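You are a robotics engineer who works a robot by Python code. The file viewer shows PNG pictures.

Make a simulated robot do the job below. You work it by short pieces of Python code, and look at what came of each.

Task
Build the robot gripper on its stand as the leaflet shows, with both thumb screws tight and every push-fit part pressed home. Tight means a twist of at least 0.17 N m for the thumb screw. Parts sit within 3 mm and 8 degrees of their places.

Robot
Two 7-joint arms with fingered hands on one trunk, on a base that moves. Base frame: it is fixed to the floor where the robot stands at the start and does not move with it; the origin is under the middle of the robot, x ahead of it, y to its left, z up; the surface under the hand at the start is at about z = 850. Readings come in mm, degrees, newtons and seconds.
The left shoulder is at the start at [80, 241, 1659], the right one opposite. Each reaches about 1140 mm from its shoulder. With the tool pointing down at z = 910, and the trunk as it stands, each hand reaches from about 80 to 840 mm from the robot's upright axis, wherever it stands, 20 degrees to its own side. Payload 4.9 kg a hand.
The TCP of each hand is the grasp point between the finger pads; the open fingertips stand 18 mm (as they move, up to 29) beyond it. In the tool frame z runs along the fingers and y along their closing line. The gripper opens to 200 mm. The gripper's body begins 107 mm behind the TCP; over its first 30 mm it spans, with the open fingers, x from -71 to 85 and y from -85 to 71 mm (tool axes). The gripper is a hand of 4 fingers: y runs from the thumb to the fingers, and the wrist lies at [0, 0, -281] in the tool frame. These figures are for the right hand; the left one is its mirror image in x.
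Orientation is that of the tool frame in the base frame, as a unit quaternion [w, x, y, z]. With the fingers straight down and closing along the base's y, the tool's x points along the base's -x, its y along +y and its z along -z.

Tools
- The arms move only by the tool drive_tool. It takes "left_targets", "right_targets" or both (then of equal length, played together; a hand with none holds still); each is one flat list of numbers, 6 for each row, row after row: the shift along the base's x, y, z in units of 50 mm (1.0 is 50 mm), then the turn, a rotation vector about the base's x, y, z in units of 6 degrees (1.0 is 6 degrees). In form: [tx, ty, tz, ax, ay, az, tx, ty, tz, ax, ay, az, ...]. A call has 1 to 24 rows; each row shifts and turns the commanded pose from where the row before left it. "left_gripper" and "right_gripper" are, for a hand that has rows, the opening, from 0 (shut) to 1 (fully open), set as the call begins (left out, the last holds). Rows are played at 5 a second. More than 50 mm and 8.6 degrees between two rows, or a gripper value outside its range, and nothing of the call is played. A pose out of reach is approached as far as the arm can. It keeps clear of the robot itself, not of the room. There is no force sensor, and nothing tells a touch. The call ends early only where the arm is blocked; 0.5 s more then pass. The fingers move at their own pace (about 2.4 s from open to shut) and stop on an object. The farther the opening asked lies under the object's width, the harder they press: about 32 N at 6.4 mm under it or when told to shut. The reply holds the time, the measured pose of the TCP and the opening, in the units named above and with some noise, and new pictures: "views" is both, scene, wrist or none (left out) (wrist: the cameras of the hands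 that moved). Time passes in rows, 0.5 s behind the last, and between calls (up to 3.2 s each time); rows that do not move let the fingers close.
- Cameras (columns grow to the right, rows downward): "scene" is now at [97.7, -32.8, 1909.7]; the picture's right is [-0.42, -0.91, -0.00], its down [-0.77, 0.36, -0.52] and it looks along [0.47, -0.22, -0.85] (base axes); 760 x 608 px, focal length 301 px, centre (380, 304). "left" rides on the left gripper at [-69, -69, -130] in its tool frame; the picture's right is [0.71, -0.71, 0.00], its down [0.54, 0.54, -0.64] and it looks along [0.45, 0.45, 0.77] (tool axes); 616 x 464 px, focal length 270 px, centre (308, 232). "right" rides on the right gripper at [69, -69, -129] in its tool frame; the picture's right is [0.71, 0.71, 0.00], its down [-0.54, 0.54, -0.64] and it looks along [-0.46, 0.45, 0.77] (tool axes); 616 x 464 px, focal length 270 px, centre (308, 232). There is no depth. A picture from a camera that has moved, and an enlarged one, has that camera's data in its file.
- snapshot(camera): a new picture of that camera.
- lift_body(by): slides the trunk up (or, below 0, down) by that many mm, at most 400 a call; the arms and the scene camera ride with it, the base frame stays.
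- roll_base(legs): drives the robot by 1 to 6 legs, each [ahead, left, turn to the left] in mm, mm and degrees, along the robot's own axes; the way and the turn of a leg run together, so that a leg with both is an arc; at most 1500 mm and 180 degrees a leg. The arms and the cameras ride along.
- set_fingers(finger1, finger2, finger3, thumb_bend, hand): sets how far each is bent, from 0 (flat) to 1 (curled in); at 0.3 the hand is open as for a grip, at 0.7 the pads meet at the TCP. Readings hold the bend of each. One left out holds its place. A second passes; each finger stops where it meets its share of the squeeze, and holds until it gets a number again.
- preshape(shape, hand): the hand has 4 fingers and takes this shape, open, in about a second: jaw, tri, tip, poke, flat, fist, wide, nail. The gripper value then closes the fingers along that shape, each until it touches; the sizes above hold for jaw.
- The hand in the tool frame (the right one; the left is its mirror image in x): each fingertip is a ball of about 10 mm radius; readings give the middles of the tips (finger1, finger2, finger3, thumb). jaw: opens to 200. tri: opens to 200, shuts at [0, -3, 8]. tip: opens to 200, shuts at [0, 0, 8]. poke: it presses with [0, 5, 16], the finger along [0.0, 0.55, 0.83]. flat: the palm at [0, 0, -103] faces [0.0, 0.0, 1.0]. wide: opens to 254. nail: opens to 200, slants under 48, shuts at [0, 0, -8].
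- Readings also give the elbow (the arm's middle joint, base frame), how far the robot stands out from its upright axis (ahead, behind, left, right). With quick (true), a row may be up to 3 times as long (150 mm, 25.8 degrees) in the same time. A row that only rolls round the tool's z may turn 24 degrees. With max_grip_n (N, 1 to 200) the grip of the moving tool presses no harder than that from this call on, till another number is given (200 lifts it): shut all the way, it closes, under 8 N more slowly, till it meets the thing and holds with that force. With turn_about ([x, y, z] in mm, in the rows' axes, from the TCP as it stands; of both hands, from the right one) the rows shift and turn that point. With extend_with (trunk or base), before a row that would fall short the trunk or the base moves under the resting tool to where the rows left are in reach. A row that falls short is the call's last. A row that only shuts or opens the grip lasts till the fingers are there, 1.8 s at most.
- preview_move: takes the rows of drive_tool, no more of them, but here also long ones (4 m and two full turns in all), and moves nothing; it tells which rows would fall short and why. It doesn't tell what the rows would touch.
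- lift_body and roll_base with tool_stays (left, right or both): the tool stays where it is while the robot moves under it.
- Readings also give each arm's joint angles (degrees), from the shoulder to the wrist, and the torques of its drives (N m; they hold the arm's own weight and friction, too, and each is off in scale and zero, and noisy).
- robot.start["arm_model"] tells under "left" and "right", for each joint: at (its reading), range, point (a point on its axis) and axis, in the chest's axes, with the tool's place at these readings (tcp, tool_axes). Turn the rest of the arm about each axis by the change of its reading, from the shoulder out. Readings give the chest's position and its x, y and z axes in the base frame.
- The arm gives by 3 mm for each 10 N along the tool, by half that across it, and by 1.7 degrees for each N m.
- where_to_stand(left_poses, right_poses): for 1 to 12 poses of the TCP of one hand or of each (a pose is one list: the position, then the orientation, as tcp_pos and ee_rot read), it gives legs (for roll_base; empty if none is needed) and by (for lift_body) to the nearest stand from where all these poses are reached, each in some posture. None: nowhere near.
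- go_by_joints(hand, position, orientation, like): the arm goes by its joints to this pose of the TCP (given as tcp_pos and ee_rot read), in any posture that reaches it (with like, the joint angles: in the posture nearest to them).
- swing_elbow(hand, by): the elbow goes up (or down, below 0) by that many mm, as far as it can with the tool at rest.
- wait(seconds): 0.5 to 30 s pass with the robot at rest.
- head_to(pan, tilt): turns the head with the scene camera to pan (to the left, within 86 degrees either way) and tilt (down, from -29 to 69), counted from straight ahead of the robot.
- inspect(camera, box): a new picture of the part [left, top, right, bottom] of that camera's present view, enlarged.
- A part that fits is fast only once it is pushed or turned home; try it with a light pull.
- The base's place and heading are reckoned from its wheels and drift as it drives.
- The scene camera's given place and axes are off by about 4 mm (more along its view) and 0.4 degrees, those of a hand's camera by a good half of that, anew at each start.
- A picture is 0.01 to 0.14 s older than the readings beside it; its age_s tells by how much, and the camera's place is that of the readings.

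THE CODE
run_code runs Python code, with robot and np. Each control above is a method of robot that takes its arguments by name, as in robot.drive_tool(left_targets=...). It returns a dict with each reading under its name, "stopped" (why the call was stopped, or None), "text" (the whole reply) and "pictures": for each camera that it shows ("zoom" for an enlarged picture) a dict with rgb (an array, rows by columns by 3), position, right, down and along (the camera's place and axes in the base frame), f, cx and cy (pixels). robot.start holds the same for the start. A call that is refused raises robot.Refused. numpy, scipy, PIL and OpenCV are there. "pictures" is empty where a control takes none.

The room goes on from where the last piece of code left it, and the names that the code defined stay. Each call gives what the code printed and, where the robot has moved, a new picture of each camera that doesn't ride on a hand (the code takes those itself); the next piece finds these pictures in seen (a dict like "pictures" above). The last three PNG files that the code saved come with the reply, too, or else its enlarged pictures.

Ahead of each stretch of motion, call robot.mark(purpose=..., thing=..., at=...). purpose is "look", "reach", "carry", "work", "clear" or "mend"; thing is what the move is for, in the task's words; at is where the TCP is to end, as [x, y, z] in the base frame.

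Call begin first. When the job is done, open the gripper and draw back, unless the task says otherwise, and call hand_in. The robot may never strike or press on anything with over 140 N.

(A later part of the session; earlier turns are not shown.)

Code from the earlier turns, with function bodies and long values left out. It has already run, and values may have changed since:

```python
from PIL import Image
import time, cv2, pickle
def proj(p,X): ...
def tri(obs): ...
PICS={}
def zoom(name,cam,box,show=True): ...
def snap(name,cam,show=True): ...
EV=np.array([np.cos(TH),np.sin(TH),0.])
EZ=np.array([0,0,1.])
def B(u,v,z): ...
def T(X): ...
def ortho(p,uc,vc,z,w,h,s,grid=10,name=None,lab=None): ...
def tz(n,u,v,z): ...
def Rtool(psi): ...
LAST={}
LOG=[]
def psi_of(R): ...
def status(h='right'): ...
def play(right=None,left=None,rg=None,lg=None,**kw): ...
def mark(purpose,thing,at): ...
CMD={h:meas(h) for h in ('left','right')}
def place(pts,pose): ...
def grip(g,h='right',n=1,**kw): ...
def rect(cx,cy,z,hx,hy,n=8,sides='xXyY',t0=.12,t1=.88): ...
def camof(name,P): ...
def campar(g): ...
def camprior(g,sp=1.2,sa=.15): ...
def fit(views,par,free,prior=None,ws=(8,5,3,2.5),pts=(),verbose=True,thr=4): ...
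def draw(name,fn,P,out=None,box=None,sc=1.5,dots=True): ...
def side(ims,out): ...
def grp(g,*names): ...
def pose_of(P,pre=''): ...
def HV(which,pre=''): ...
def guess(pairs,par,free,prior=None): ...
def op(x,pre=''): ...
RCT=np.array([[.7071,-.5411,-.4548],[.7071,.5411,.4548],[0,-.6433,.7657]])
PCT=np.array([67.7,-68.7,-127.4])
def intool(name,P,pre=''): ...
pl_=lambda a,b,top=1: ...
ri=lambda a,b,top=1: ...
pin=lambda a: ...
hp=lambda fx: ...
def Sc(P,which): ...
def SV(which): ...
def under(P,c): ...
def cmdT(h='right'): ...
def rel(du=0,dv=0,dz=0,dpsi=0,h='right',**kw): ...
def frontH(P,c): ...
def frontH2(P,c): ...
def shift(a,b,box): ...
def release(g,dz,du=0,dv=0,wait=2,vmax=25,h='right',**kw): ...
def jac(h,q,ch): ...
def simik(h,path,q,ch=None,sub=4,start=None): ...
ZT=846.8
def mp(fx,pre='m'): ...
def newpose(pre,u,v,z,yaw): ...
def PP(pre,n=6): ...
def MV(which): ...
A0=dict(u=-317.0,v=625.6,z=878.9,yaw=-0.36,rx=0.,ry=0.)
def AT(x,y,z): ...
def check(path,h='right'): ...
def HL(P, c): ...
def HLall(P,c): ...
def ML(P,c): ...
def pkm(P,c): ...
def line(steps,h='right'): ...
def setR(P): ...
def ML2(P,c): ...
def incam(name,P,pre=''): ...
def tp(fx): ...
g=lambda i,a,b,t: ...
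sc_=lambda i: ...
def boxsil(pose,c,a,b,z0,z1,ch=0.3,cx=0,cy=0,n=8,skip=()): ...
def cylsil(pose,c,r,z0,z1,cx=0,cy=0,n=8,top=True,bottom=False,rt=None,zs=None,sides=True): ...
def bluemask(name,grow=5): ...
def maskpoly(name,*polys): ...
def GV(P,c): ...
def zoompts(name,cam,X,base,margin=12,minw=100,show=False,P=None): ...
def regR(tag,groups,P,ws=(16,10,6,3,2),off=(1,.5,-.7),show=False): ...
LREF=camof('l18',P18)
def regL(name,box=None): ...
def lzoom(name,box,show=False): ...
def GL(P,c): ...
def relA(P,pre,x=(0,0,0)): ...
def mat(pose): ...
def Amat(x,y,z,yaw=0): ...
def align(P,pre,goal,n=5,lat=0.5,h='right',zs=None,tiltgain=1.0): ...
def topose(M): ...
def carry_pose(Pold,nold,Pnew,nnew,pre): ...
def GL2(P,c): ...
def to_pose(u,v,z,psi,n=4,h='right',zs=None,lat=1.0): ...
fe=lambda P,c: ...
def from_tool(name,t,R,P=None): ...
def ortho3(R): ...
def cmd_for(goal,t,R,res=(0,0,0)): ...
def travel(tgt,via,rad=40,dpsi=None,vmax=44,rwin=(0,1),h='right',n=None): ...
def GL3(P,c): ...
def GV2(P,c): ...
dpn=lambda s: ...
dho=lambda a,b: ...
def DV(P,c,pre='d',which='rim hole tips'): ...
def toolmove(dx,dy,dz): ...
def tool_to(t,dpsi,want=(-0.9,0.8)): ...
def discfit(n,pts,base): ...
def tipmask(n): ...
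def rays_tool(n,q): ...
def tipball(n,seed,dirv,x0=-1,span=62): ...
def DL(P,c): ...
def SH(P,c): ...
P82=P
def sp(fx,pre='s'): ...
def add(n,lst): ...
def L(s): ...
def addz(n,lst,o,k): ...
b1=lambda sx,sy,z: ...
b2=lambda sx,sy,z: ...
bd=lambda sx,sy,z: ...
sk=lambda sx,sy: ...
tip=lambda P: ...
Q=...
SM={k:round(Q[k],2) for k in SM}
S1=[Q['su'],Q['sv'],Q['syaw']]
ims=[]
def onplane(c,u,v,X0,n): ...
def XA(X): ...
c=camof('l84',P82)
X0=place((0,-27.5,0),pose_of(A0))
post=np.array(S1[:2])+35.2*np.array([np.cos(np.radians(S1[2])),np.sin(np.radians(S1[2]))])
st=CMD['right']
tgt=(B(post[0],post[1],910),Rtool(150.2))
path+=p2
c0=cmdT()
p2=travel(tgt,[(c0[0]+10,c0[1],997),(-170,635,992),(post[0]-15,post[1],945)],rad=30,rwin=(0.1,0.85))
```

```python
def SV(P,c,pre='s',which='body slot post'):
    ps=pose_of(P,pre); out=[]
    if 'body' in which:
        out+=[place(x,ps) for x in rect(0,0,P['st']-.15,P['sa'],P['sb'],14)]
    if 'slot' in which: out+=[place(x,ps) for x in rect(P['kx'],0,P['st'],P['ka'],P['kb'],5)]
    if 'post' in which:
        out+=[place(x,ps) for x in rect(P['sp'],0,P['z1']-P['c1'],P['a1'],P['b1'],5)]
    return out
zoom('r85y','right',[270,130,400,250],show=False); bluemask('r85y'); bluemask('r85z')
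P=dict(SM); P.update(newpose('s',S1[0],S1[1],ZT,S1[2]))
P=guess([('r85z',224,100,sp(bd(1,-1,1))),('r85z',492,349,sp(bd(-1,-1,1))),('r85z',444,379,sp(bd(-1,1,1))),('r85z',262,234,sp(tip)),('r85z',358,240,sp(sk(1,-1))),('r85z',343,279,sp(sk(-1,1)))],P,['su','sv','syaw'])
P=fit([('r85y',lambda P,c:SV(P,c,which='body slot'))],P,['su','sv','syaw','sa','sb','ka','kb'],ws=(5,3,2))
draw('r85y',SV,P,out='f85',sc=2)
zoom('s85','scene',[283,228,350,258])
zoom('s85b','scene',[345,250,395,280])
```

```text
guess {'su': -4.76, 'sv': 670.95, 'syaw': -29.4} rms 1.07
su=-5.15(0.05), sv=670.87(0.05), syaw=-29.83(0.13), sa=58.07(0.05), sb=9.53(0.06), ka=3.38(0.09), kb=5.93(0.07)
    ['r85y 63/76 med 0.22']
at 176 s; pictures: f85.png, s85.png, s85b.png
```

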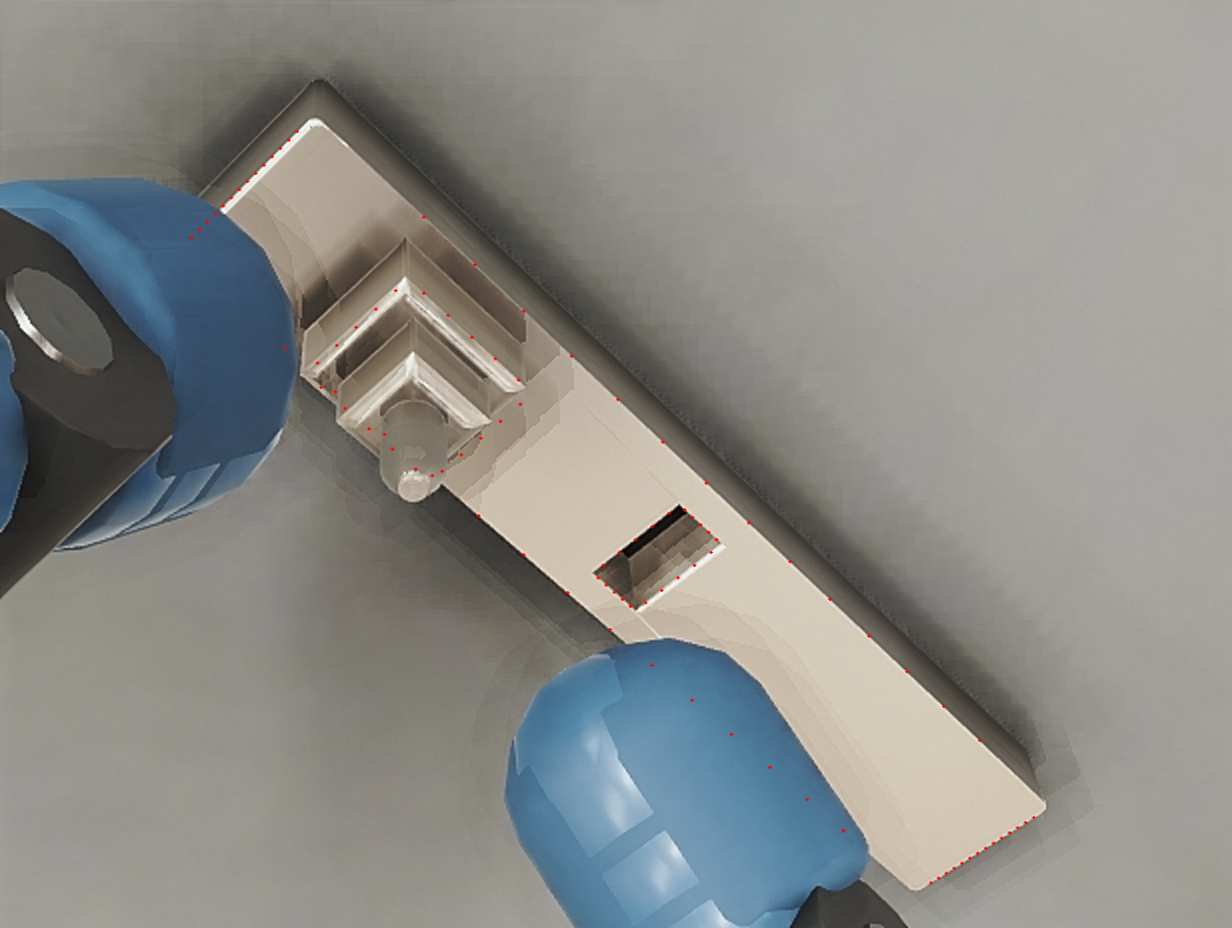

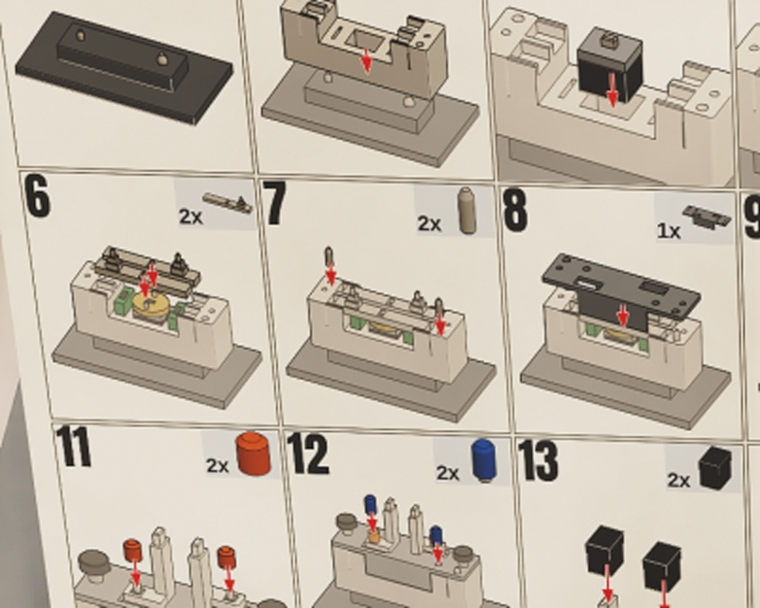

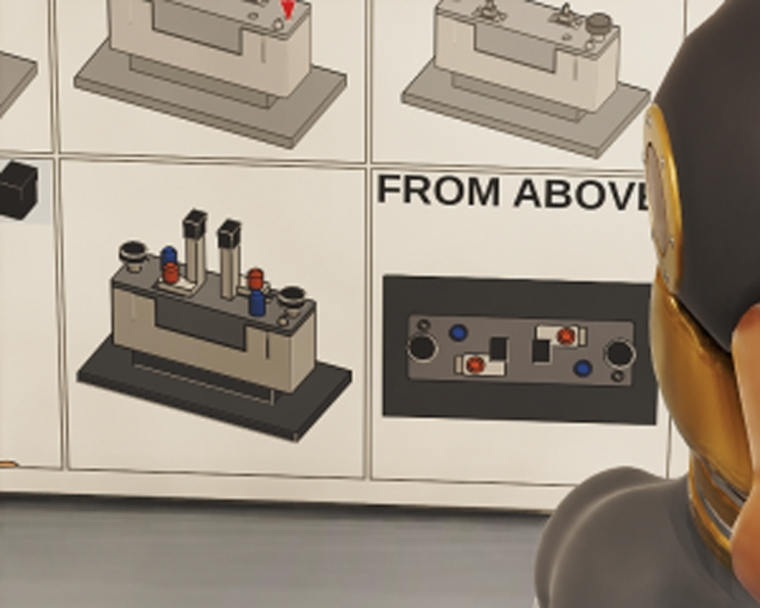

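```python
pairs=[]
addz('r85y',[((406,238),b1(1,-1,0)),((524,346),b1(-1,-1,0)),((302,342),b1(1,1,0)),((406,278),b1(1,-1,1)),((524,385),b1(-1,-1,1)),((301,376),b1(1,1,1)),((412,320),b2(1,-1,0)),((414,354),b2(1,-1,1)),((491,423),b2(-1,-1,1)),((338,421),b2(1,1,1)),((413,486),tip),((320,78),bd(1,-1,0)),((316,118),bd(1,-1,1))],(0,0),2)
P=guess(pairs,P,['sp','a1','b1','a2','b2','z1','z2','z3'],{'z1':(19.2,1),'z2':(26.7,1),'z3':(36.9,1)})
for k in SM: SM[k]=round(P[k],2)
t,R=intool('r85y',P,'s'); tp=t+R@np.array([P['sp'],0,P['z2']-1]); print(t.round(2),tp.round(2),np.degrees(np.arctan2(R[1,0],R[0,0])))
print(tool_to(tp,0)); P85=P
```

```text
guess {'sp': 35.95, 'a1': 7.83, 'b1': 7.1, 'a2': 4.97, 'b2': 4.83, 'z1': 19.66, 'z2': 27.23, 'z3': 36.94} rms 1.17
[-0.18 36.12 65.7 ] [-0.29  0.18 39.46] -90.15967521451219
[ 0.23504765 -0.83873517]
at 176 s; pictures: none, as the robot has not moved
```

```python
c0=cmdT(); d=tool_to(tp,0)
mark('reach','slider',(c0[0]+d[0],c0[1]+d[1],884.8))
r=play(right=to_pose(c0[0]+d[0],c0[1]+d[1],884.8,150.2,n=4,lat=0.6)); status()
r=grip(0,n=4,max_grip_n=200); status()
zoom('r86','right',[250,140,430,290]); bluemask('r86')
```

```text
right t=176.9 T [ 27.1 653.1 885.2] psi 150.03 tilt [0.   0.11] | cmd [ 27.5 653.1 884.8] psi 150.20 err [-0.4 -0.   0.4] gap 33.3 stop None
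   tips [[144.4, -0.6, -10.5], [0.7, 25.9, 7.8], [-144.9, 0.4, -10.7], [-0.2, -25.8, 7.8]] q [-37.8, 7.4, 52.3, 93.8, -5.9, -98.1, -48.2] tau [-0.43, 11.78, -0.92, 12.05, -0.11, -0.12, 0.01]
right t=179.4 T [ 27.1 653.1 885.3] psi 150.03 tilt [0.   0.11] | cmd [ 27.5 653.1 884.8] psi 150.20 err [-0.4 -0.   0.5] gap 0.2 stop None
   tips [[144.4, -0.6, -10.5], [0.2, 6.3, 7.8], [-144.9, 0.4, -10.7], [-0.3, -7.9, 7.1]] q [-37.8, 7.4, 52.3, 93.8, -5.9, -98.1, -48.2] tau [0.2, 12.46, -0.89, 11.59, -0.26, -0.18, -0.04]
at 179 s; pictures: scene, r86.png
```

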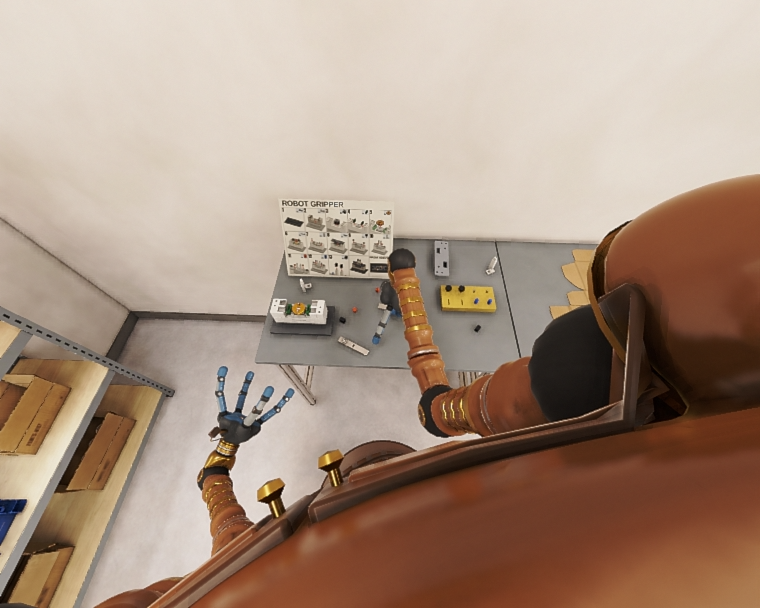

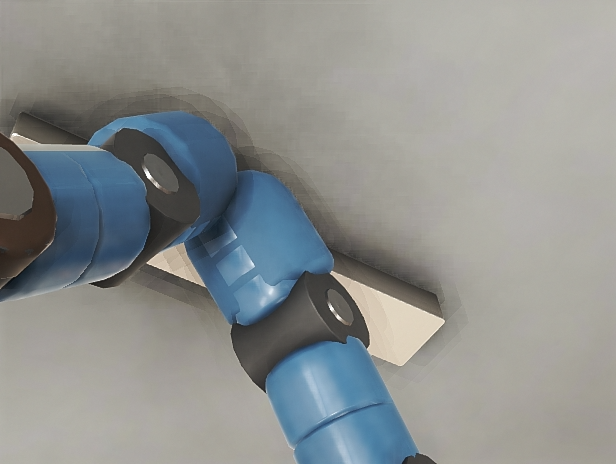

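```python
snap('r87','right')
zoom('s87','scene',[360,285,420,335])
q=proj(LREF|{'f':270,'cx':308,'cy':232},B(27,653,870)); print(q)
lzoom('l87',[q[0]-35,q[1]-26,q[0]+35,q[1]+26],show=True)
```

```text
[458.20140406 156.12935858]
    left shift [-1.84  0.48  1.  ]
at 179 s; pictures: r87.png, s87.png, l87.png
```

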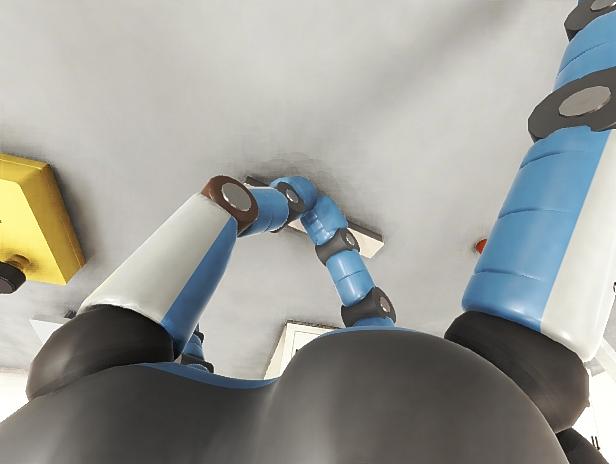

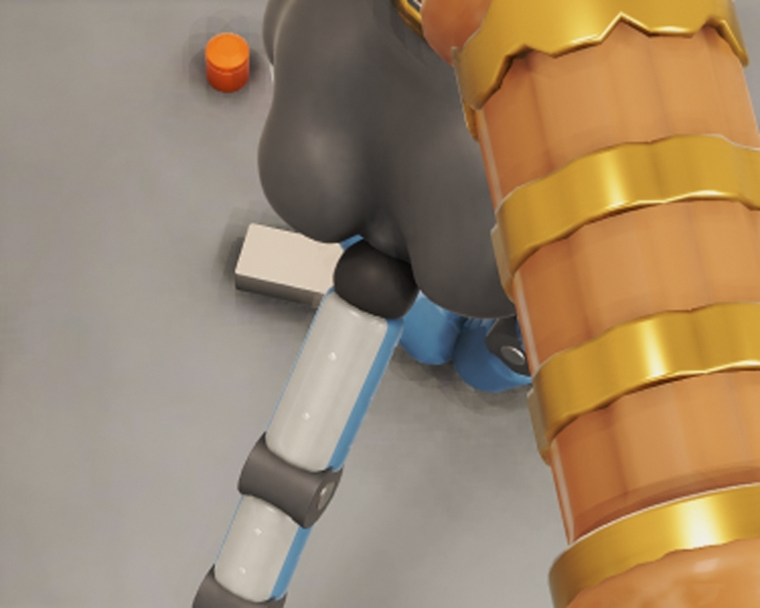

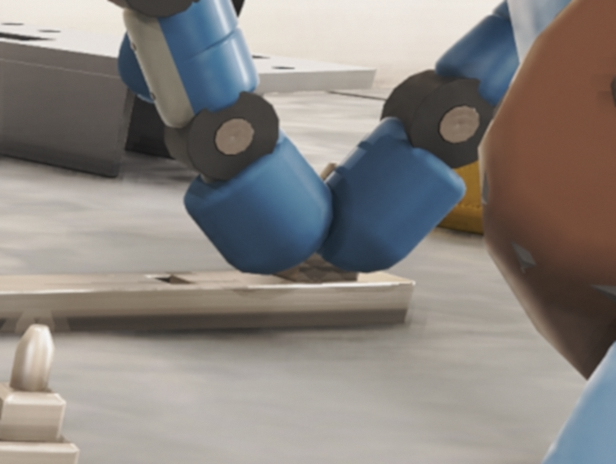

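```python
zoom('r88','right',[255,165,375,275])
lzoom('l88',[q[0]-24,q[1]-24,q[0]+24,q[1]+12],show=True)
print(PCT,RCT)
for n in ('r88','l88'): print(n,T(np.array(PICS[n]['position'])).round(1),PICS[n]['f'])
print(LAST.keys())
print(LAST['text'][:3000] if 'text' in LAST else '')
```

```text
left shift [-1.84  0.47  1.  ]
[  67.7  -68.7 -127.4] [[ 0.7071 -0.5411 -0.4548]
 [ 0.7071  0.5411  0.4548]
 [ 0.     -0.6433  0.7657]]
r88 [  52.7  559.3 1013.1] 1140.5
l88 [-460.7  227.5  965.2] 3469.8
dict_keys(['stopped', 'text', 'time_s', 'left_tcp_pos', 'left_ee_rot', 'left_finger_gap', 'left_shape', 'left_bend', 'left_fingertips', 'left_joint angles', 'left_joint torques', 'left_elbow', 'right_tcp_pos', 'right_ee_rot', 'right_finger_gap', 'right_shape', 'right_bend', 'right_fingertips', 'right_joint angles', 'right_joint torques', 'right_elbow', 'trunk travel left (down, up)', 'robot x, y, heading', 'stands out', 'chest position', 'chest axes', 'head pan, tilt', 'arm_model', "left joints allow a turn about the tool's z of", "right joints allow a turn about the tool's z of"])
time_s: 179.4
left_tcp_pos: [513.2, 197.2, 905.8]
left_ee_rot: [0.55, 0.01, 0.61, -0.57]
left_finger_gap: 199.8
left_shape: jaw
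left_bend: [0.3, 0.3, 0.3, 0.3]
left_fingertips: [[-109.3, -0.1, 7.8], [0.1, 110.1, 8.5], [110.0, -0.7, 8.1], [0.2, -110.3, 7.5]]
left_joint angles: [-0.4, -4.8, 26.9, 52.5, 113.6, -89.4, 1.2]
left_joint torques: [-0.11, 9.2, 0.55, 6.5, 1.22, -1.23, 0.26]
left_elbow: [77.0, 260.1, 1138.4]
right_tcp_pos: [569.6, -320.6, 885.3]
right_ee_rot: [0.001, 0.477, 0.879, 0.0]
right_finger_gap: 0.2
right_shape: tip
right_bend: [0.0, 0.71, 0.0, 0.7]
right_fingertips: [[144.4, -0.6, -10.5], [0.2, 6.3, 7.8], [-144.9, 0.4, -10.7], [-0.3, -7.9, 7.1]]
right_joint angles: [-37.8, 7.4, 52.3, 93.8, -5.9, -98.1, -48.2]
right_joint torques: [0.2, 12.46, -0.89, 11.59, -0.26, -0.18, -0.04]
right_elbow: [165.4, -216.5, 1146.8]
right joints allow a turn about the tool's z of: [290.0, -120.0]
trunk travel left (down, up): [-606.0, 234.0]
robot x, y, heading: [0.8, 0.7, 0.2]
stands out: [663.0, 300.0, 461.0, 458.0]
chest position: [3.7, -0.1, 1588.3]
chest axes: [[1.0, 0.0, -0.0025], [0.0, 1.0, -0.0002], [0.0025, 0.0002, 1.0]]
head pan, tilt: [-25.1, 58.4]
at 179 s; pictures: r88.png, l88.png
```

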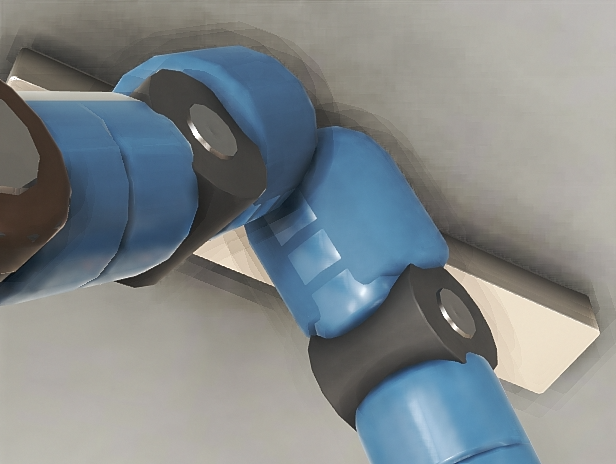

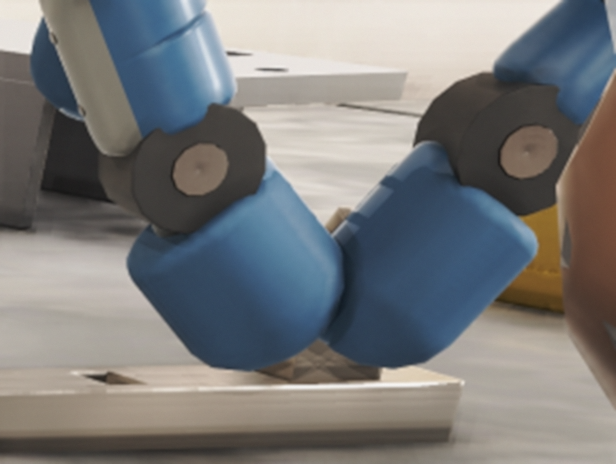

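```python
P=dict(P85); P.update(campar('G3')); grp('G3','l88')
pairs=[]
add('r88',[((8,80),bd(1,-1,1)),((22,46),bd(1,-1,0)),((600,329),bd(-1,-1,1)),((540,395),bd(-1,1,1)),((592,294),bd(-1,-1,0))])
P=guess(pairs,P,['su','sv','syaw'])
bluemask('r88'); P=fit([('r88',lambda P,c:SV(P,c,which='body'))],P,['su','sv','syaw'],ws=(3,2))
pairs=[]
add('l88',[((464,381),bd(1,-1,1)),((450,440),bd(1,-1,0)),((340,207),tip),((110,383),lambda P:(0,-P['kb'],P['st'])),((380,381),b1(1,-1,0))])
P=guess(pairs,P,['G3_x','G3_y','G3_z'],camprior('G3',3,.1))
cR=camof('r88',P); cL=camof('l88',P)
def ray(c,u,v):
    d=np.array(c['along'])+(u-c['cx'])/c['f']*np.array(c['right'])+(v-c['cy'])/c['f']*np.array(c['down']); return d/np.linalg.norm(d)
def totool(c,X):
    Rc=np.stack([c['right'],c['down'],c['along']],1); return RCT@np.linalg.solve(Rc,X-np.array(c['position']))+PCT
for a,b in(((213,131),(529,153)),((457,311),(201,169))):
    X,res=tri([(cR,*a),(cL,*b)]); print('cap',totool(cR,X).round(1),res)
def midplane(c,e1,e2):
    n1=np.cross(ray(c,*e1[0]),ray(c,*e1[1])); n2=np.cross(ray(c,*e2[0]),ray(c,*e2[1])); n1/=np.linalg.norm(n1); n2/=np.linalg.norm(n2); n=n1+n2*np.sign(n1@n2); n/=np.linalg.norm(n); return n,n@np.array(c['position'])
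def axis(pR,pL):
    nR,dR=midplane(cR,*pR); nL,dL=midplane(cL,*pL)
    return [totool(cR,np.linalg.solve([nR,nL,EZ],[dR,dL,z])).round(1) for z in(873,885,900)]
print('f2 distal',axis((((246,228),(308,335)),((382,150),(447,247))),(((128,268),(190,350)),((270,165),(340,255)))))
print('post in tool',totool(cR,place((P['sp'],0,26),pose_of(P,'s'))).round(1))
P88=P
```

```text
guess {'su': 16.03, 'sv': 678.86, 'syaw': -12.6} rms 3.21
su=16.48(0.07), sv=678.20(0.10), syaw=-13.06(0.20)
    ['r88 20/56 med 0.01']
guess {'G3_x': 2.28, 'G3_y': -18.43, 'G3_z': -1.37} rms 3.70
Traceback (most recent call last):
  File "code144", line 15, in <module>
    X,res=tri([(cR,*a),(cL,*b)]); print('cap',totool(cR,X).round(1),res)
          ~~~^^^^^^^^^^^^^^^^^^^
  File "code4", line 18, in tri
    o,d=ray(p,u,v); M=np.eye(3)-np.outer(d,d); A+=M;b+=M@o
    ^^^
ValueError: too many values to unpack (expected 2)
at 179 s; pictures: none, as the robot has not moved
```

```python
def rdir(c,u,v):
    d=np.array(c['along'])+(u-c['cx'])/c['f']*np.array(c['right'])+(v-c['cy'])/c['f']*np.array(c['down']); return d/np.linalg.norm(d)
def ray(c,u,v): return np.array(c['position'],float),rdir(c,u,v)
def midplane(c,e1,e2):
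    n1=np.cross(rdir(c,*e1[0]),rdir(c,*e1[1])); n2=np.cross(rdir(c,*e2[0]),rdir(c,*e2[1])); n1/=np.linalg.norm(n1); n2/=np.linalg.norm(n2); n=n1+n2*np.sign(n1@n2); n/=np.linalg.norm(n); return n,n@np.array(c['position'])
P=dict(P85); P.update(campar('G3'))
pairs=[]
add('r88',[((8,80),bd(1,-1,1)),((22,46),bd(1,-1,0)),((600,329),bd(-1,-1,1)),((540,395),bd(-1,1,1)),((592,294),bd(-1,-1,0))])
P=guess(pairs,P,PP('s'))
add('l88',[((464,381),bd(1,-1,1)),((450,440),bd(1,-1,0)),((340,207),tip),((110,383),lambda P:(0,-P['kb'],P['st'])),((380,381),b1(1,-1,0))])
P=guess(pairs,P,PP('s')+['G3_x','G3_y','G3_z'],camprior('G3',1,.1))
side([draw('r88',SV,P,sc=1),draw('l88',SV,P,sc=1)],'f88')
lzoom('l89',[q[0]-55,q[1]-35,q[0]+20,q[1]+21],show=True)
```

```text
guess {'su': 15.53, 'sv': 680.66, 'sz': 843.57, 'syaw': -11.89, 'srx': -1.27, 'sry': 0.95} rms 1.47
guess {'su': 15.78, 'sv': 678.97, 'sz': 846.53, 'syaw': -13.62, 'srx': 0.22, 'sry': -1.48, 'G3_x': 0.09, 'G3_y': -4.43, 'G3_z': 1.45} rms 3.28
    left shift [-1.85  0.48  1.  ]
at 179 s; pictures: f88.png, l89.png
```

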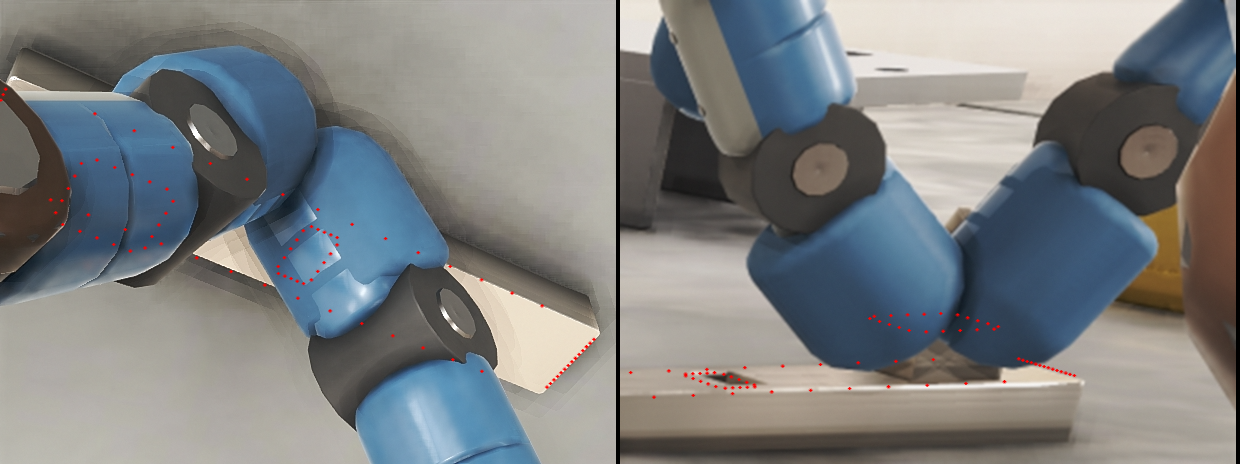

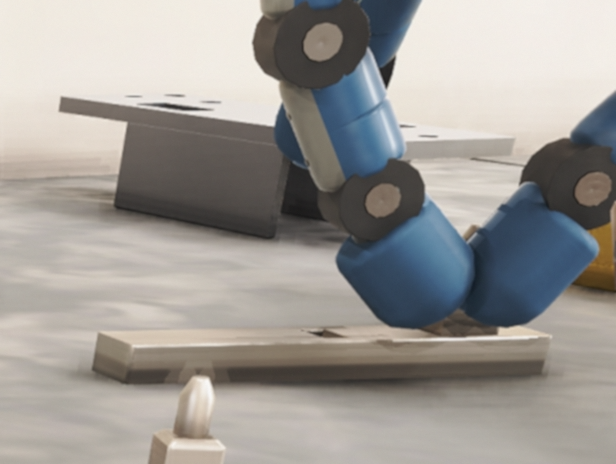

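```python
grp('G3','l89')
P=dict(P85); P.update(campar('G3')); P.update(su=16,sv=679,syaw=-13)
pairs=[]
add('r88',[((8,80),bd(1,-1,1)),((22,46),bd(1,-1,0)),((600,329),bd(-1,-1,1)),((540,395),bd(-1,1,1)),((592,294),bd(-1,-1,0))])
add('l88',[((464,381),bd(1,-1,1)),((450,440),bd(1,-1,0)),((340,207),tip),((380,381),b1(1,-1,0))])
add('l89',[((98,333),bd(-1,1,1)),((131,345),bd(-1,-1,1)),((127,384),bd(-1,-1,0)),((93,371),bd(-1,1,0))])
P=guess(pairs,P,PP('s',4)+['G3_x','G3_y','G3_z'],camprior('G3',6,.1))
cR=camof('r88',P); cL=camof('l88',P)
for a,b in(((213,131),(529,153)),((457,311),(201,169))):
    X,res=tri([(cR,*a),(cL,*b)]); print('cap',totool(cR,X).round(1),res)
print('f2 distal',axis((((246,228),(308,335)),((382,150),(447,247))),(((128,268),(190,350)),((270,165),(340,255)))))
print('post in tool',totool(cR,place((P['sp'],0,26),pose_of(P,'s'))).round(1))
# profile of the fingertips in the plane x=0 of the tool, from the left camera
Rc=np.stack([cR['right'],cR['down'],cR['along']],1); Rt=Rc@RCT.T; O=np.array(cR['position'])-Rt@PCT
yy,zz=np.meshgrid(np.arange(45,-45,-.1),np.arange(-25,45,.1)); X=O+yy[...,None]*Rt[:,1]+zz[...,None]*Rt[:,2]
qq=proj(cL,X).astype(np.float32)-.5; im=cv2.remap(PICS['l88']['rgb'],qq[...,0],qq[...,1],cv2.INTER_CUBIC)
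for y in range(-40,41,10): cv2.line(im,(450-y*10,0),(450-y*10,700),(255,0,0),1); cv2.putText(im,str(y),(452-y*10,12),0,.4,(255,0,0),1)
for z in range(-20,41,10): cv2.line(im,(0,250+z*10),(900,250+z*10),(255,0,0),1); cv2.putText(im,str(z),(2,248+z*10),0,.4,(255,0,0),1)
Image.fromarray(im).save('prof.png'); P88=P
```

```text
guess {'su': 15.64, 'sv': 680.18, 'sz': 844.65, 'syaw': -12.39, 'G3_x': 0.92, 'G3_y': -0.39, 'G3_z': -0.5} rms 2.09
cap [  9.1 -21.3  -9.7] [0.05 0.05]
cap [ 9.7 25.2 -6. ] [0.13 0.13]
Traceback (most recent call last):
  File "code146", line 11, in <module>
    print('f2 distal',axis((((246,228),(308,335)),((382,150),(447,247))),(((128,268),(190,350)),((270,165),(340,255)))))
                      ^^^^
NameError: name 'axis' is not defined
at 179 s; pictures: none, as the robot has not moved
```

```python
def faxis(pR,pL):
    nR,dR=midplane(cR,*pR); nL,dL=midplane(cL,*pL)
    return [totool(cR,np.linalg.solve([nR,nL,EZ],[dR,dL,z])).round(1) for z in(873,885,900)]
print('f2 distal',faxis((((246,228),(308,335)),((382,150),(447,247))),(((128,268),(190,350)),((270,165),(340,255)))))
print('post in tool',totool(cR,place((P['sp'],0,26),pose_of(P,'s'))).round(1))
Rc=np.stack([cR['right'],cR['down'],cR['along']],1); Rt=Rc@RCT.T; O=np.array(cR['position'])-Rt@PCT
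yy,zz=np.meshgrid(np.arange(45,-45,-.1),np.arange(-25,45,.1)); X=O+yy[...,None]*Rt[:,1]+zz[...,None]*Rt[:,2]
qq=proj(cL,X).astype(np.float32)-.5; im=cv2.remap(PICS['l88']['rgb'],qq[...,0],qq[...,1],cv2.INTER_CUBIC)
for y in range(-40,41,10): cv2.line(im,(450-y*10,0),(450-y*10,700),(255,0,0),1); cv2.putText(im,str(y),(452-y*10,12),0,.4,(255,0,0),1)
for z in range(-20,41,10): cv2.line(im,(0,250+z*10),(900,250+z*10),(255,0,0),1); cv2.putText(im,str(z),(2,248+z*10),0,.4,(255,0,0),1)
Image.fromarray(im).save('prof.png'); P88=P
# right camera view rectified on the plane z=-6 (joint height) of the tool
xx,yy=np.meshgrid(np.arange(-30,30,.1),np.arange(-40,50,.1)); X=O+xx[...,None]*Rt[:,0]+yy[...,None]*Rt[:,1]-6*Rt[:,2]
qq=proj(cR,X).astype(np.float32)-.5; im=cv2.remap(PICS['r88']['rgb'],qq[...,0],qq[...,1],cv2.INTER_CUBIC)
for x in range(-20,21,10): cv2.line(im,(300+x*10,0),(300+x*10,900),(255,0,0),1); cv2.putText(im,str(x),(302+x*10,12),0,.4,(255,0,0),1)
for y in range(-30,41,10): cv2.line(im,(0,400+y*10),(600,400+y*10),(255,0,0),1); cv2.putText(im,str(y),(2,398+y*10),0,.4,(255,0,0),1)
Image.fromarray(im).save('prof2.png')
```

```text
f2 distal [array([-0.5, 10.7, 12.8]), array([-0.4, 22.6,  0.8]), array([ -0.3,  37.5, -14.2])]
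post in tool [-29.1 -10.4  15.2]
at 179 s; pictures: prof.png, prof2.png
```

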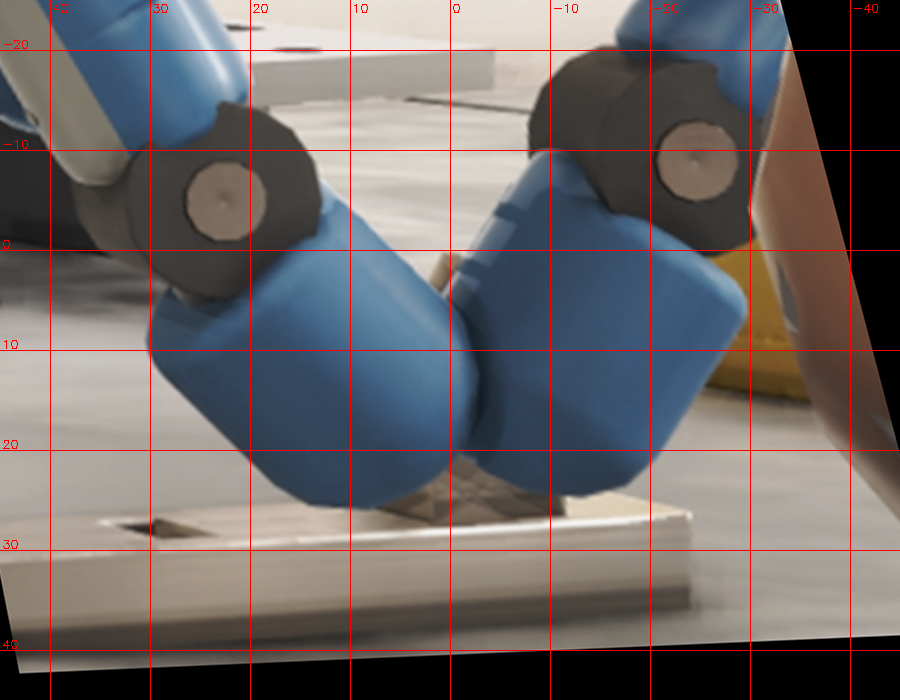

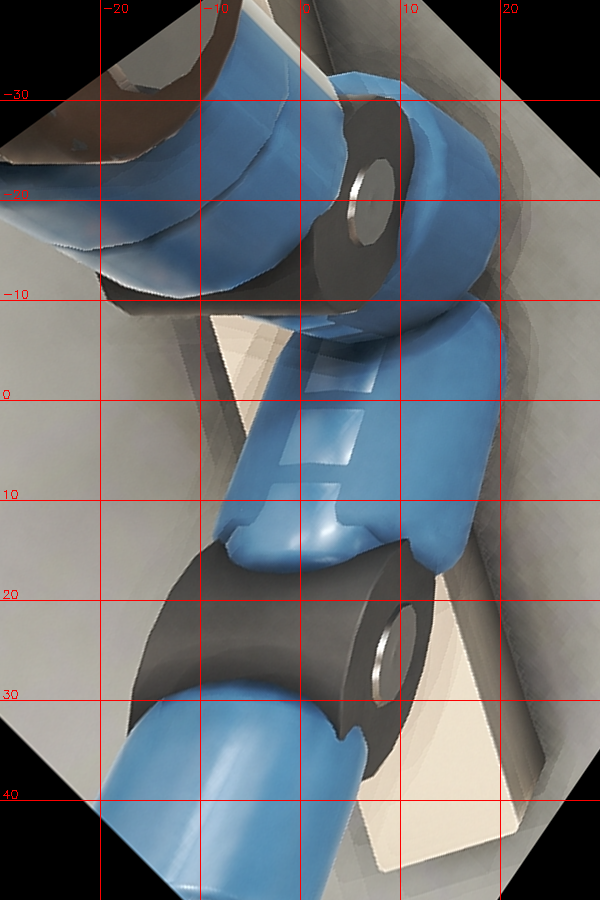

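```python
print(len(LOG),type(LOG[-1]))
e=LOG[-1]
print(e.keys() if isinstance(e,dict) else e)
for e in LOG:
    if isinstance(e,dict) and 'time_s' in e:
        tp_=e['right_fingertips']; print(e['time_s'],T(np.array(e['right_tcp_pos'])).round(1),e['right_shape'],'gap',e['right_finger_gap'],'bend',e['right_bend'],tp_[1],tp_[3],'tau4',e['right_joint torques'][3])
```

```text
] tau4 11.61
75.0 [-352.2  626.2  992.8] fingers gap 84.5 bend [0.62, 0.47, 0.63, 0.32] [0.8, 61.7, 18.4] [0.1, -96.0, 14.1] tau4 11.58
76.0 [-352.2  626.3  992.8] fingers gap 138.1 bend [0.62, 0.32, 0.63, 0.09] [0.7, 104.5, 10.3] [0.3, -147.8, -16.0] tau4 11.61
77.7 [-350.6  626.   954.5] fingers gap 139.0 bend [0.62, 0.3, 0.63, 0.09] [-0.2, 109.4, 8.6] [0.4, -149.1, -17.0] tau4 11.31
79.3 [-351.7  623.6  945.5] fingers gap 138.9 bend [0.63, 0.3, 0.63, 0.09] [-0.2, 109.4, 8.6] [0.4, -149.1, -17.0] tau4 9.82
80.2 [-353.   624.3  943.6] fingers gap 138.6 bend [0.63, 0.3, 0.64, 0.09] [-0.2, 109.4, 8.6] [0.4, -149.1, -17.0] tau4 8.18
80.8 [-351.1  624.8  945.3] fingers gap 139.3 bend [0.63, 0.3, 0.63, 0.09] [-0.2, 109.4, 8.6] [0.4, -149.1, -17.0] tau4 10.61
81.8 [-351.2  624.3  943.4] fingers gap 142.8 bend [0.56, 0.2, 0.57, 0.09] [-0.6, 124.7, 0.0] [0.4, -149.1, -17.0] tau4 11.04
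83.1 [-348.6  623.7  969.4] fingers gap 143.1 bend [0.56, 0.2, 0.56, 0.09] [-0.6, 124.7, 0.0] [0.4, -149.1, -17.0] tau4 11.86
84.4 [-348.2  623.4  969.8] fingers gap 136.1 bend [0.71, 0.2, 0.71, 0.09] [-0.6, 124.7, 0.0] [0.4, -149.1, -17.0] tau4 11.57
85.9 [-349.6  625.3  956.4] fingers gap 135.8 bend [0.72, 0.2, 0.72, 0.09] [-0.6, 124.7, 0.0] [0.4, -149.1, -17.0] tau4 7.26
86.6 [-347.7  625.4  952.3] fingers gap 135.8 bend [0.72, 0.2, 0.72, 0.09] [-0.6, 124.7, 0.0] [0.4, -149.1, -17.0] tau4 7.02
87.2 [-348.   625.6  952.1] fingers gap 135.5 bend [0.72, 0.2, 0.72, 0.09] [-0.6, 124.7, 0.0] [0.4, -149.1, -17.0] tau4 4.62
88.5 [-346.5  625.   990.4] fingers gap 135.6 bend [0.72, 0.2, 0.72, 0.09] [-0.6, 124.7, 0.0] [0.4, -149.1, -17.0] tau4 11.67
94.2 [273.8 707.2 923.4] tip gap 29.8 bend [0.0, 0.64, 0.0, 0.64] [0.3, 24.1, 7.9] [-0.2, -24.8, 8.0] tau4 11.31
95.5 [274.  707.2 923.3] tip gap 19.9 bend [0.0, 0.68, 0.0, 0.66] [-0.5, 17.1, 7.2] [0.3, -17.5, 7.0] tau4 11.06
96.8 [273.5 707.1 897.8] tip gap 20.1 bend [0.0, 0.66, 0.0, 0.66] [0.0, 19.3, 7.8] [0.1, -20.3, 7.5] tau4 11.13
98.1 [273.5 707.3 897.5] tip gap 9.5 bend [0.14, 0.7, 0.13, 0.68] [0.1, 11.7, 7.1] [-0.1, -11.6, 7.0] tau4 11.53
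99.8 [272.8 704.3 940.2] tip gap 9.4 bend [0.22, 0.7, 0.27, 0.68] [0.1, 11.7, 7.1] [-0.1, -11.6, 7.0] tau4 11.18
101.0 [273.2 704.6 940.2] fingers gap 56.3 bend [0.45, 0.7, 0.48, 0.68] [0.1, 11.7, 7.1] [-0.1, -11.6, 7.0] tau4 11.15
102.2 [273.2 704.6 940.2] fingers gap 13.4 bend [0.63, 0.7, 0.64, 0.68] [0.1, 11.7, 7.1] [-0.1, -11.6, 7.0] tau4 11.21
103.5 [273.2 704.6 940.2] fingers gap 85.7 bend [0.64, 0.47, 0.64, 0.32] [-0.4, 62.8, 19.3] [-1.0, -96.9, 12.3] tau4 11.26
104.5 [273.2 704.6 940.2] fingers gap 138.0 bend [0.64, 0.3, 0.64, 0.09] [0.4, 109.0, 8.2] [0.3, -148.9, -15.8] tau4 11.17
109.0 [-286.8  627.7  959.3] fingers gap 138.0 bend [0.64, 0.27, 0.64, 0.09] [0.4, 115.2, 6.3] [0.3, -148.9, -15.8] tau4 10.49
110.2 [-284.6  622.9  951.2] fingers gap 138.0 bend [0.64, 0.27, 0.64, 0.09] [0.4, 115.2, 6.3] [0.3, -148.9, -15.8] tau4 10.61
111.7 [-284.5  625.6  946.7] fingers gap 137.9 bend [0.64, 0.27, 0.64, 0.09] [0.4, 115.2, 6.3] [0.3, -148.9, -15.8] tau4 9.19
112.7 [-284.9  624.8  944.1] fingers gap 137.9 bend [0.64, 0.27, 0.63, 0.09] [0.4, 115.2, 6.3] [0.3, -148.9, -15.8] tau4 9.39
113.7 [-283.9  624.1  942.5] fingers gap 142.2 bend [0.56, 0.15, 0.56, 0.09] [-0.2, 131.7, -5.3] [0.3, -148.9, -15.8] tau4 9.96
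115.0 [-285.5  624.6  968.3] fingers gap 142.3 bend [0.56, 0.15, 0.56, 0.09] [-0.2, 131.7, -5.3] [0.3, -148.9, -15.8] tau4 10.11
116.2 [-285.4  624.6  968.3] fingers gap 136.4 bend [0.69, 0.15, 0.69, 0.09] [-0.2, 131.7, -5.3] [0.3, -148.9, -15.8] tau4 10.32
118.0 [-286.   623.9  951.6] fingers gap 136.4 bend [0.72, 0.15, 0.72, 0.09] [-0.2, 131.7, -5.3] [0.3, -148.9, -15.8] tau4 2.82
119.4 [-284.8  624.7  993.2] fingers gap 135.6 bend [0.72, 0.15, 0.72, 0.09] [-0.2, 131.7, -5.3] [0.3, -148.9, -15.8] tau4 10.07
123.8 [176.5 580.2 896.6] tip gap 56.0 bend [0.0, 0.59, 0.0, 0.59] [0.3, 37.6, 8.3] [0.0, -37.7, 7.7] tau4 11.1
125.6 [178.1 578.1 871.5] tip gap 56.0 bend [0.0, 0.59, 0.0, 0.59] [0.3, 37.6, 8.3] [0.0, -37.7, 7.7] tau4 11.37
126.9 [177.3 578.4 873. ] tip gap 37.1 bend [0.0, 0.64, 0.0, 0.63] [-0.7, 25.8, 5.8] [0.3, -22.7, 7.4] tau4 9.31
128.0 [176.7 576.9 884.5] tip gap 29.0 bend [0.14, 0.7, 0.14, 0.65] [0.0, 14.2, 1.6] [-0.5, -15.3, 3.4] tau4 10.85
129.2 [176.6 577.  884.3] tip gap 57.1 bend [0.0, 0.59, 0.0, 0.58] [0.0, 37.4, 6.9] [0.0, -38.0, 8.1] tau4 11.15
130.5 [182.3 578.3 868.7] tip gap 57.7 bend [0.0, 0.59, 0.0, 0.58] [-0.4, 37.1, 7.9] [0.0, -38.0, 8.1] tau4 8.34
131.2 [183.7 576.7 869.9] tip gap 42.1 bend [0.0, 0.61, 0.0, 0.62] [0.2, 31.4, 8.0] [0.1, -30.4, 7.0] tau4 8.7
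132.5 [184.3 577.2 890. ] tip gap 29.0 bend [0.0, 0.65, 0.0, 0.65] [0.0, 23.0, 6.5] [0.2, -22.9, 7.6] tau4 10.74
133.7 [184.1 577.2 889.9] nail gap 186.6 bend [0.0, 0.31, 0.0, 0.33] [0.0, 106.2, 9.3] [-0.1, -107.2, 9.2] tau4 10.93
137.0 [184.1 577.2 889.9] nail gap 49.7 bend [0.0, 0.65, 0.0, 0.55] [0.1, 33.8, -6.7] [0.2, -34.8, -5.7] tau4 11.02
138.6 [182.4 575.  857.9] nail gap 49.7 bend [0.0, 0.65, 0.0, 0.54] [0.1, 33.8, -6.7] [0.2, -34.8, -5.7] tau4 9.48
139.6 [183.4 576.8 857.6] nail gap 49.8 bend [0.0, 0.65, 0.0, 0.54] [0.1, 33.8, -6.7] [0.2, -34.8, -5.7] tau4 10.79
140.3 [183.6 577.8 853.5] nail gap 49.7 bend [0.0, 0.65, 0.0, 0.54] [0.1, 33.8, -6.7] [0.4, -33.7, -6.7] tau4 10.91
142.0 [183.3 577.3 856.1] nail gap 38.5 bend [0.14, 0.7, 0.14, 0.56] [-1.2, 26.3, -8.8] [0.5, -29.9, -9.1] tau4 9.3
143.9 [183.5 577.3 855.2] nail gap 50.2 bend [0.0, 0.64, 0.0, 0.54] [-0.2, 34.4, -6.1] [-0.2, -34.6, -5.4] tau4 10.76
145.0 [185.  575.1 852.4] nail gap 50.1 bend [0.0, 0.64, 0.0, 0.54] [0.1, 35.7, -7.3] [0.5, -33.7, -6.2] tau4 8.56
145.7 [184.  576.4 852.3] nail gap 42.7 bend [0.0, 0.68, 0.0, 0.56] [-0.3, 29.5, -6.7] [0.0, -30.9, -7.3] tau4 9.09
146.6 [185.2 575.4 866.5] nail gap 36.1 bend [0.15, 0.71, 0.15, 0.57] [-0.1, 22.2, -10.2] [0.0, -28.5, -9.5] tau4 10.92
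147.8 [185.2 575.4 866.4] nail gap 49.3 bend [0.0, 0.64, 0.0, 0.55] [-0.2, 34.9, -6.4] [-0.5, -34.8, -6.2] tau4 11.09
149.1 [185.6 574.6 852.4] nail gap 49.5 bend [0.0, 0.65, 0.0, 0.54] [0.2, 35.4, -7.3] [-0.2, -34.1, -8.2] tau4 8.75
150.4 [185.6 574.4 852. ] nail gap 39.0 bend [0.11, 0.7, 0.11, 0.56] [-0.3, 26.4, -8.4] [-0.3, -30.4, -9.3] tau4 9.35
151.7 [184.5 574.6 858.1] nail gap 38.0 bend [0.16, 0.69, 0.16, 0.57] [-0.7, 27.2, -8.2] [-0.3, -30.4, -9.3] tau4 10.7
152.8 [184.9 575.5 884.2] nail gap 59.4 bend [0.0, 0.6, 0.0, 0.53] [-0.5, 39.6, 0.2] [1.0, -37.8, -1.5] tau4 10.93
153.7 [184.8 575.4 884. ] tip gap 186.2 bend [0.0, 0.31, 0.0, 0.33] [0.2, 108.3, 8.2] [0.3, -107.4, 8.8] tau4 11.06
157.2 [184.8 575.4 884. ] tip gap 53.3 bend [0.0, 0.59, 0.0, 0.59] [-0.7, 35.9, 7.8] [0.3, -37.4, 8.9] tau4 11.16
158.7 [185.  573.4 869. ] tip gap 54.2 bend [0.0, 0.59, 0.0, 0.59] [-0.7, 35.9, 7.8] [0.3, -37.4, 8.9] tau4 7.83
160.0 [184.9 573.  868.5] tip gap 39.3 bend [0.0, 0.63, 0.0, 0.62] [-0.1, 27.5, 7.7] [-0.3, -27.1, 6.6] tau4 8.66
161.3 [185.5 573.9 875.8] tip gap 36.4 bend [0.17, 0.67, 0.12, 0.63] [-0.7, 20.6, 5.1] [-0.4, -23.3, 6.5] tau4 11.27
162.4 [186.1 571.9 880.7] tip gap 36.4 bend [0.22, 0.67, 0.22, 0.63] [-0.7, 20.6, 5.1] [-0.4, -23.3, 6.5] tau4 11.25
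167.4 [-318.1  626.6  966.4] tip gap 36.5 bend [0.26, 0.67, 0.26, 0.63] [-0.7, 20.6, 5.1] [-0.4, -23.3, 6.5] tau4 10.37
169.5 [-317.8  628.8  952.9] tip gap 36.5 bend [0.26, 0.67, 0.26, 0.63] [-0.7, 20.6, 5.1] [-0.4, -23.3, 6.5] tau4 10.25
170.3 [-318.1  629.   952.5] tip gap 36.4 bend [0.26, 0.67, 0.26, 0.63] [-0.7, 20.6, 5.1] [-0.4, -23.3, 6.5] tau4 4.27
171.8 [-317.9  629.2  975.9] tip gap 55.6 bend [0.0, 0.59, 0.0, 0.59] [0.4, 38.4, 8.4] [-0.5, -38.1, 9.1] tau4 9.57
175.6 [ 27.1 654.9 910.7] tip gap 33.3 bend [0.0, 0.63, 0.0, 0.63] [0.7, 25.9, 7.8] [-0.2, -25.8, 7.8] tau4 11.77
176.9 [ 27.1 653.1 885.2] tip gap 33.3 bend [0.0, 0.63, 0.0, 0.63] [0.7, 25.9, 7.8] [-0.2, -25.8, 7.8] tau4 12.05
179.4 [ 27.1 653.1 885.3] tip gap 0.2 bend [0.0, 0.71, 0.0, 0.7] [0.2, 6.3, 7.8] [-0.3, -7.9, 7.1] tau4 11.59
at 179 s; pictures: none, as the robot has not moved
```

```python
ps=place((SM['sp'],0,0),pose_of(P88,'s')); pu,pv,_=T(ps); print(pu,pv,P88['syaw'])
c0=cmdT()
mark('mend','slider',(pu,pv,873.5))
tgt=(B(pu,pv,911),Rtool(77.3))
path=travel(tgt,[(c0[0],c0[1],915)],rad=12,vmax=14,rwin=(0.25,1),n=13); check(path); print([T(p).round(0).tolist()+[round(psi_of(R))] for p,R in path])
r=play(right=path,rg=0.19); status()
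zoom('r90','right',[230,110,430,290]); bluemask('r90')
```

```text
50.747828511634054 672.4638046237648 -12.394131385960636
rows 13 q end [ -41.   13.   64.   95.  -12. -101.   16.] min margin [ 66.  74.  83.  50. 152.  13. 123.] max step 7.9 leaf 96.9
[[27.0, 653.0, 886.0, 150], [27.0, 653.0, 889.0, 150], [27.0, 653.0, 894.0, 150], [27.0, 653.0, 899.0, 148], [28.0, 653.0, 904.0, 140], [29.0, 654.0, 909.0, 132], [32.0, 657.0, 912.0, 123], [36.0, 660.0, 913.0, 115], [40.0, 663.0, 913.0, 106], [44.0, 667.0, 912.0, 98], [47.0, 670.0, 912.0, 89], [50.0, 672.0, 911.0, 81], [51.0, 672.0, 911.0, 77]]
right t=182.4 T [ 51.  673.5 912.7] psi 77.16 tilt [-0.16 -0.02] | cmd [ 50.7 672.5 911. ] psi 77.30 err [0.3 1.  1.7] gap 37.5 stop None
   tips [[143.2, -0.4, -9.3], [0.0, 29.7, 8.3], [-146.2, 0.0, -12.3], [0.4, -28.9, 7.7]] q [-43.2, 13.8, 66.5, 95.2, -12.6, -100.5, 14.9] tau [0.22, 11.81, -3.19, 11.31, -0.22, -0.28, -0.06]
at 182 s; pictures: scene, r90.png
```

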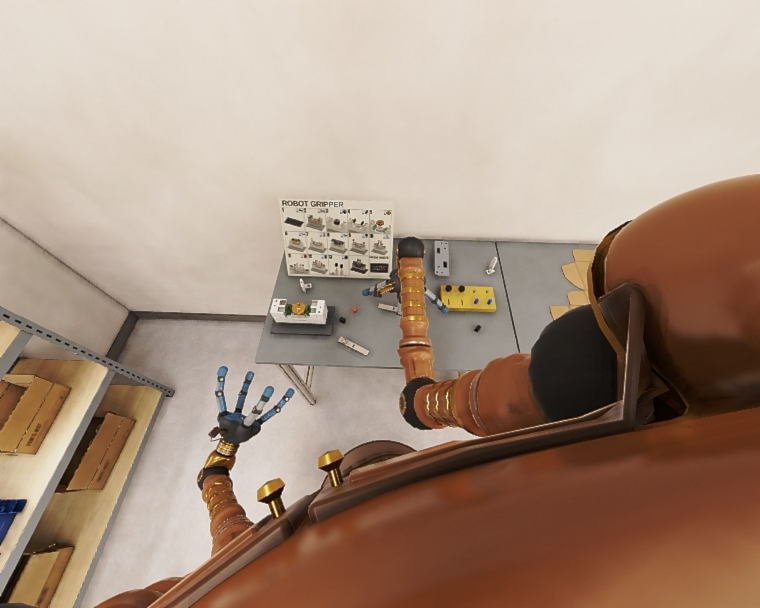

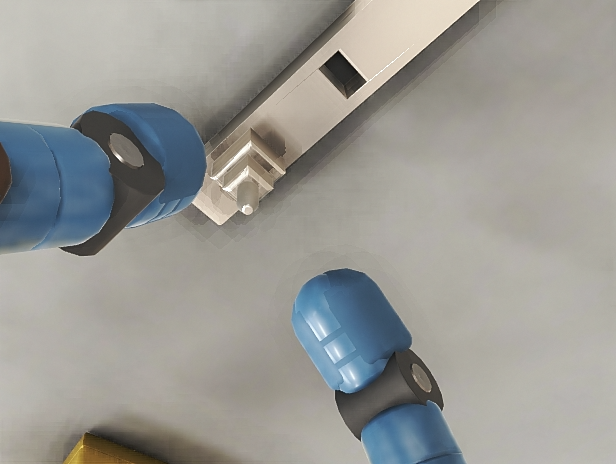

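```python
def SV2(P,c,pre='s'):
    ps=pose_of(P,pre)
    return SV(P,c,pre,'body slot')+cylsil(ps,c,3,P['z2']+1,P['z2']+5,cx=P['sp'],n=4,top=False)
zoom('r90y','right',[275,65,425,195],show=False); bluemask('r90y')
P=dict(P88); P['sz']=ZT
P=guess([('r90',247,210,sp(tip)),('r90',220,225,sp(bd(1,1,1))),('r90',339,49,sp(sk(-1,-1))),('r90',367,81,sp(sk(-1,1))),('r90',347,99,sp(sk(1,1))),('r90',318,68,sp(sk(1,-1)))],P,['su','sv','syaw'])
P=fit([('r90y',SV2)],P,['su','sv','syaw','sz'],ws=(5,3,2))
draw('r90y',SV2,P,out='f90',sc=1.8)
t,R=intool('r90y',P,'s'); tp=t+R@np.array([P['sp'],0,17]); print(t.round(2),tp.round(2),np.degrees(np.arctan2(R[1,0],R[0,0]))); print(tool_to(tp,0,want=(-0.5,0.8))); P90=P
```

```text
guess {'su': 13.98, 'sv': 679.95, 'syaw': -12.93} rms 0.67
su=14.61(0.04), sv=680.60(0.06), syaw=-13.07(0.09), sz=845.19(0.15)
    ['r90y 66/84 med 0.23']
[34.77 -0.99 67.36] [-1.13 -1.15 50.28] -179.82403298869764
[ 0.18550994 -2.04074843]
at 182 s; pictures: f90.png
```

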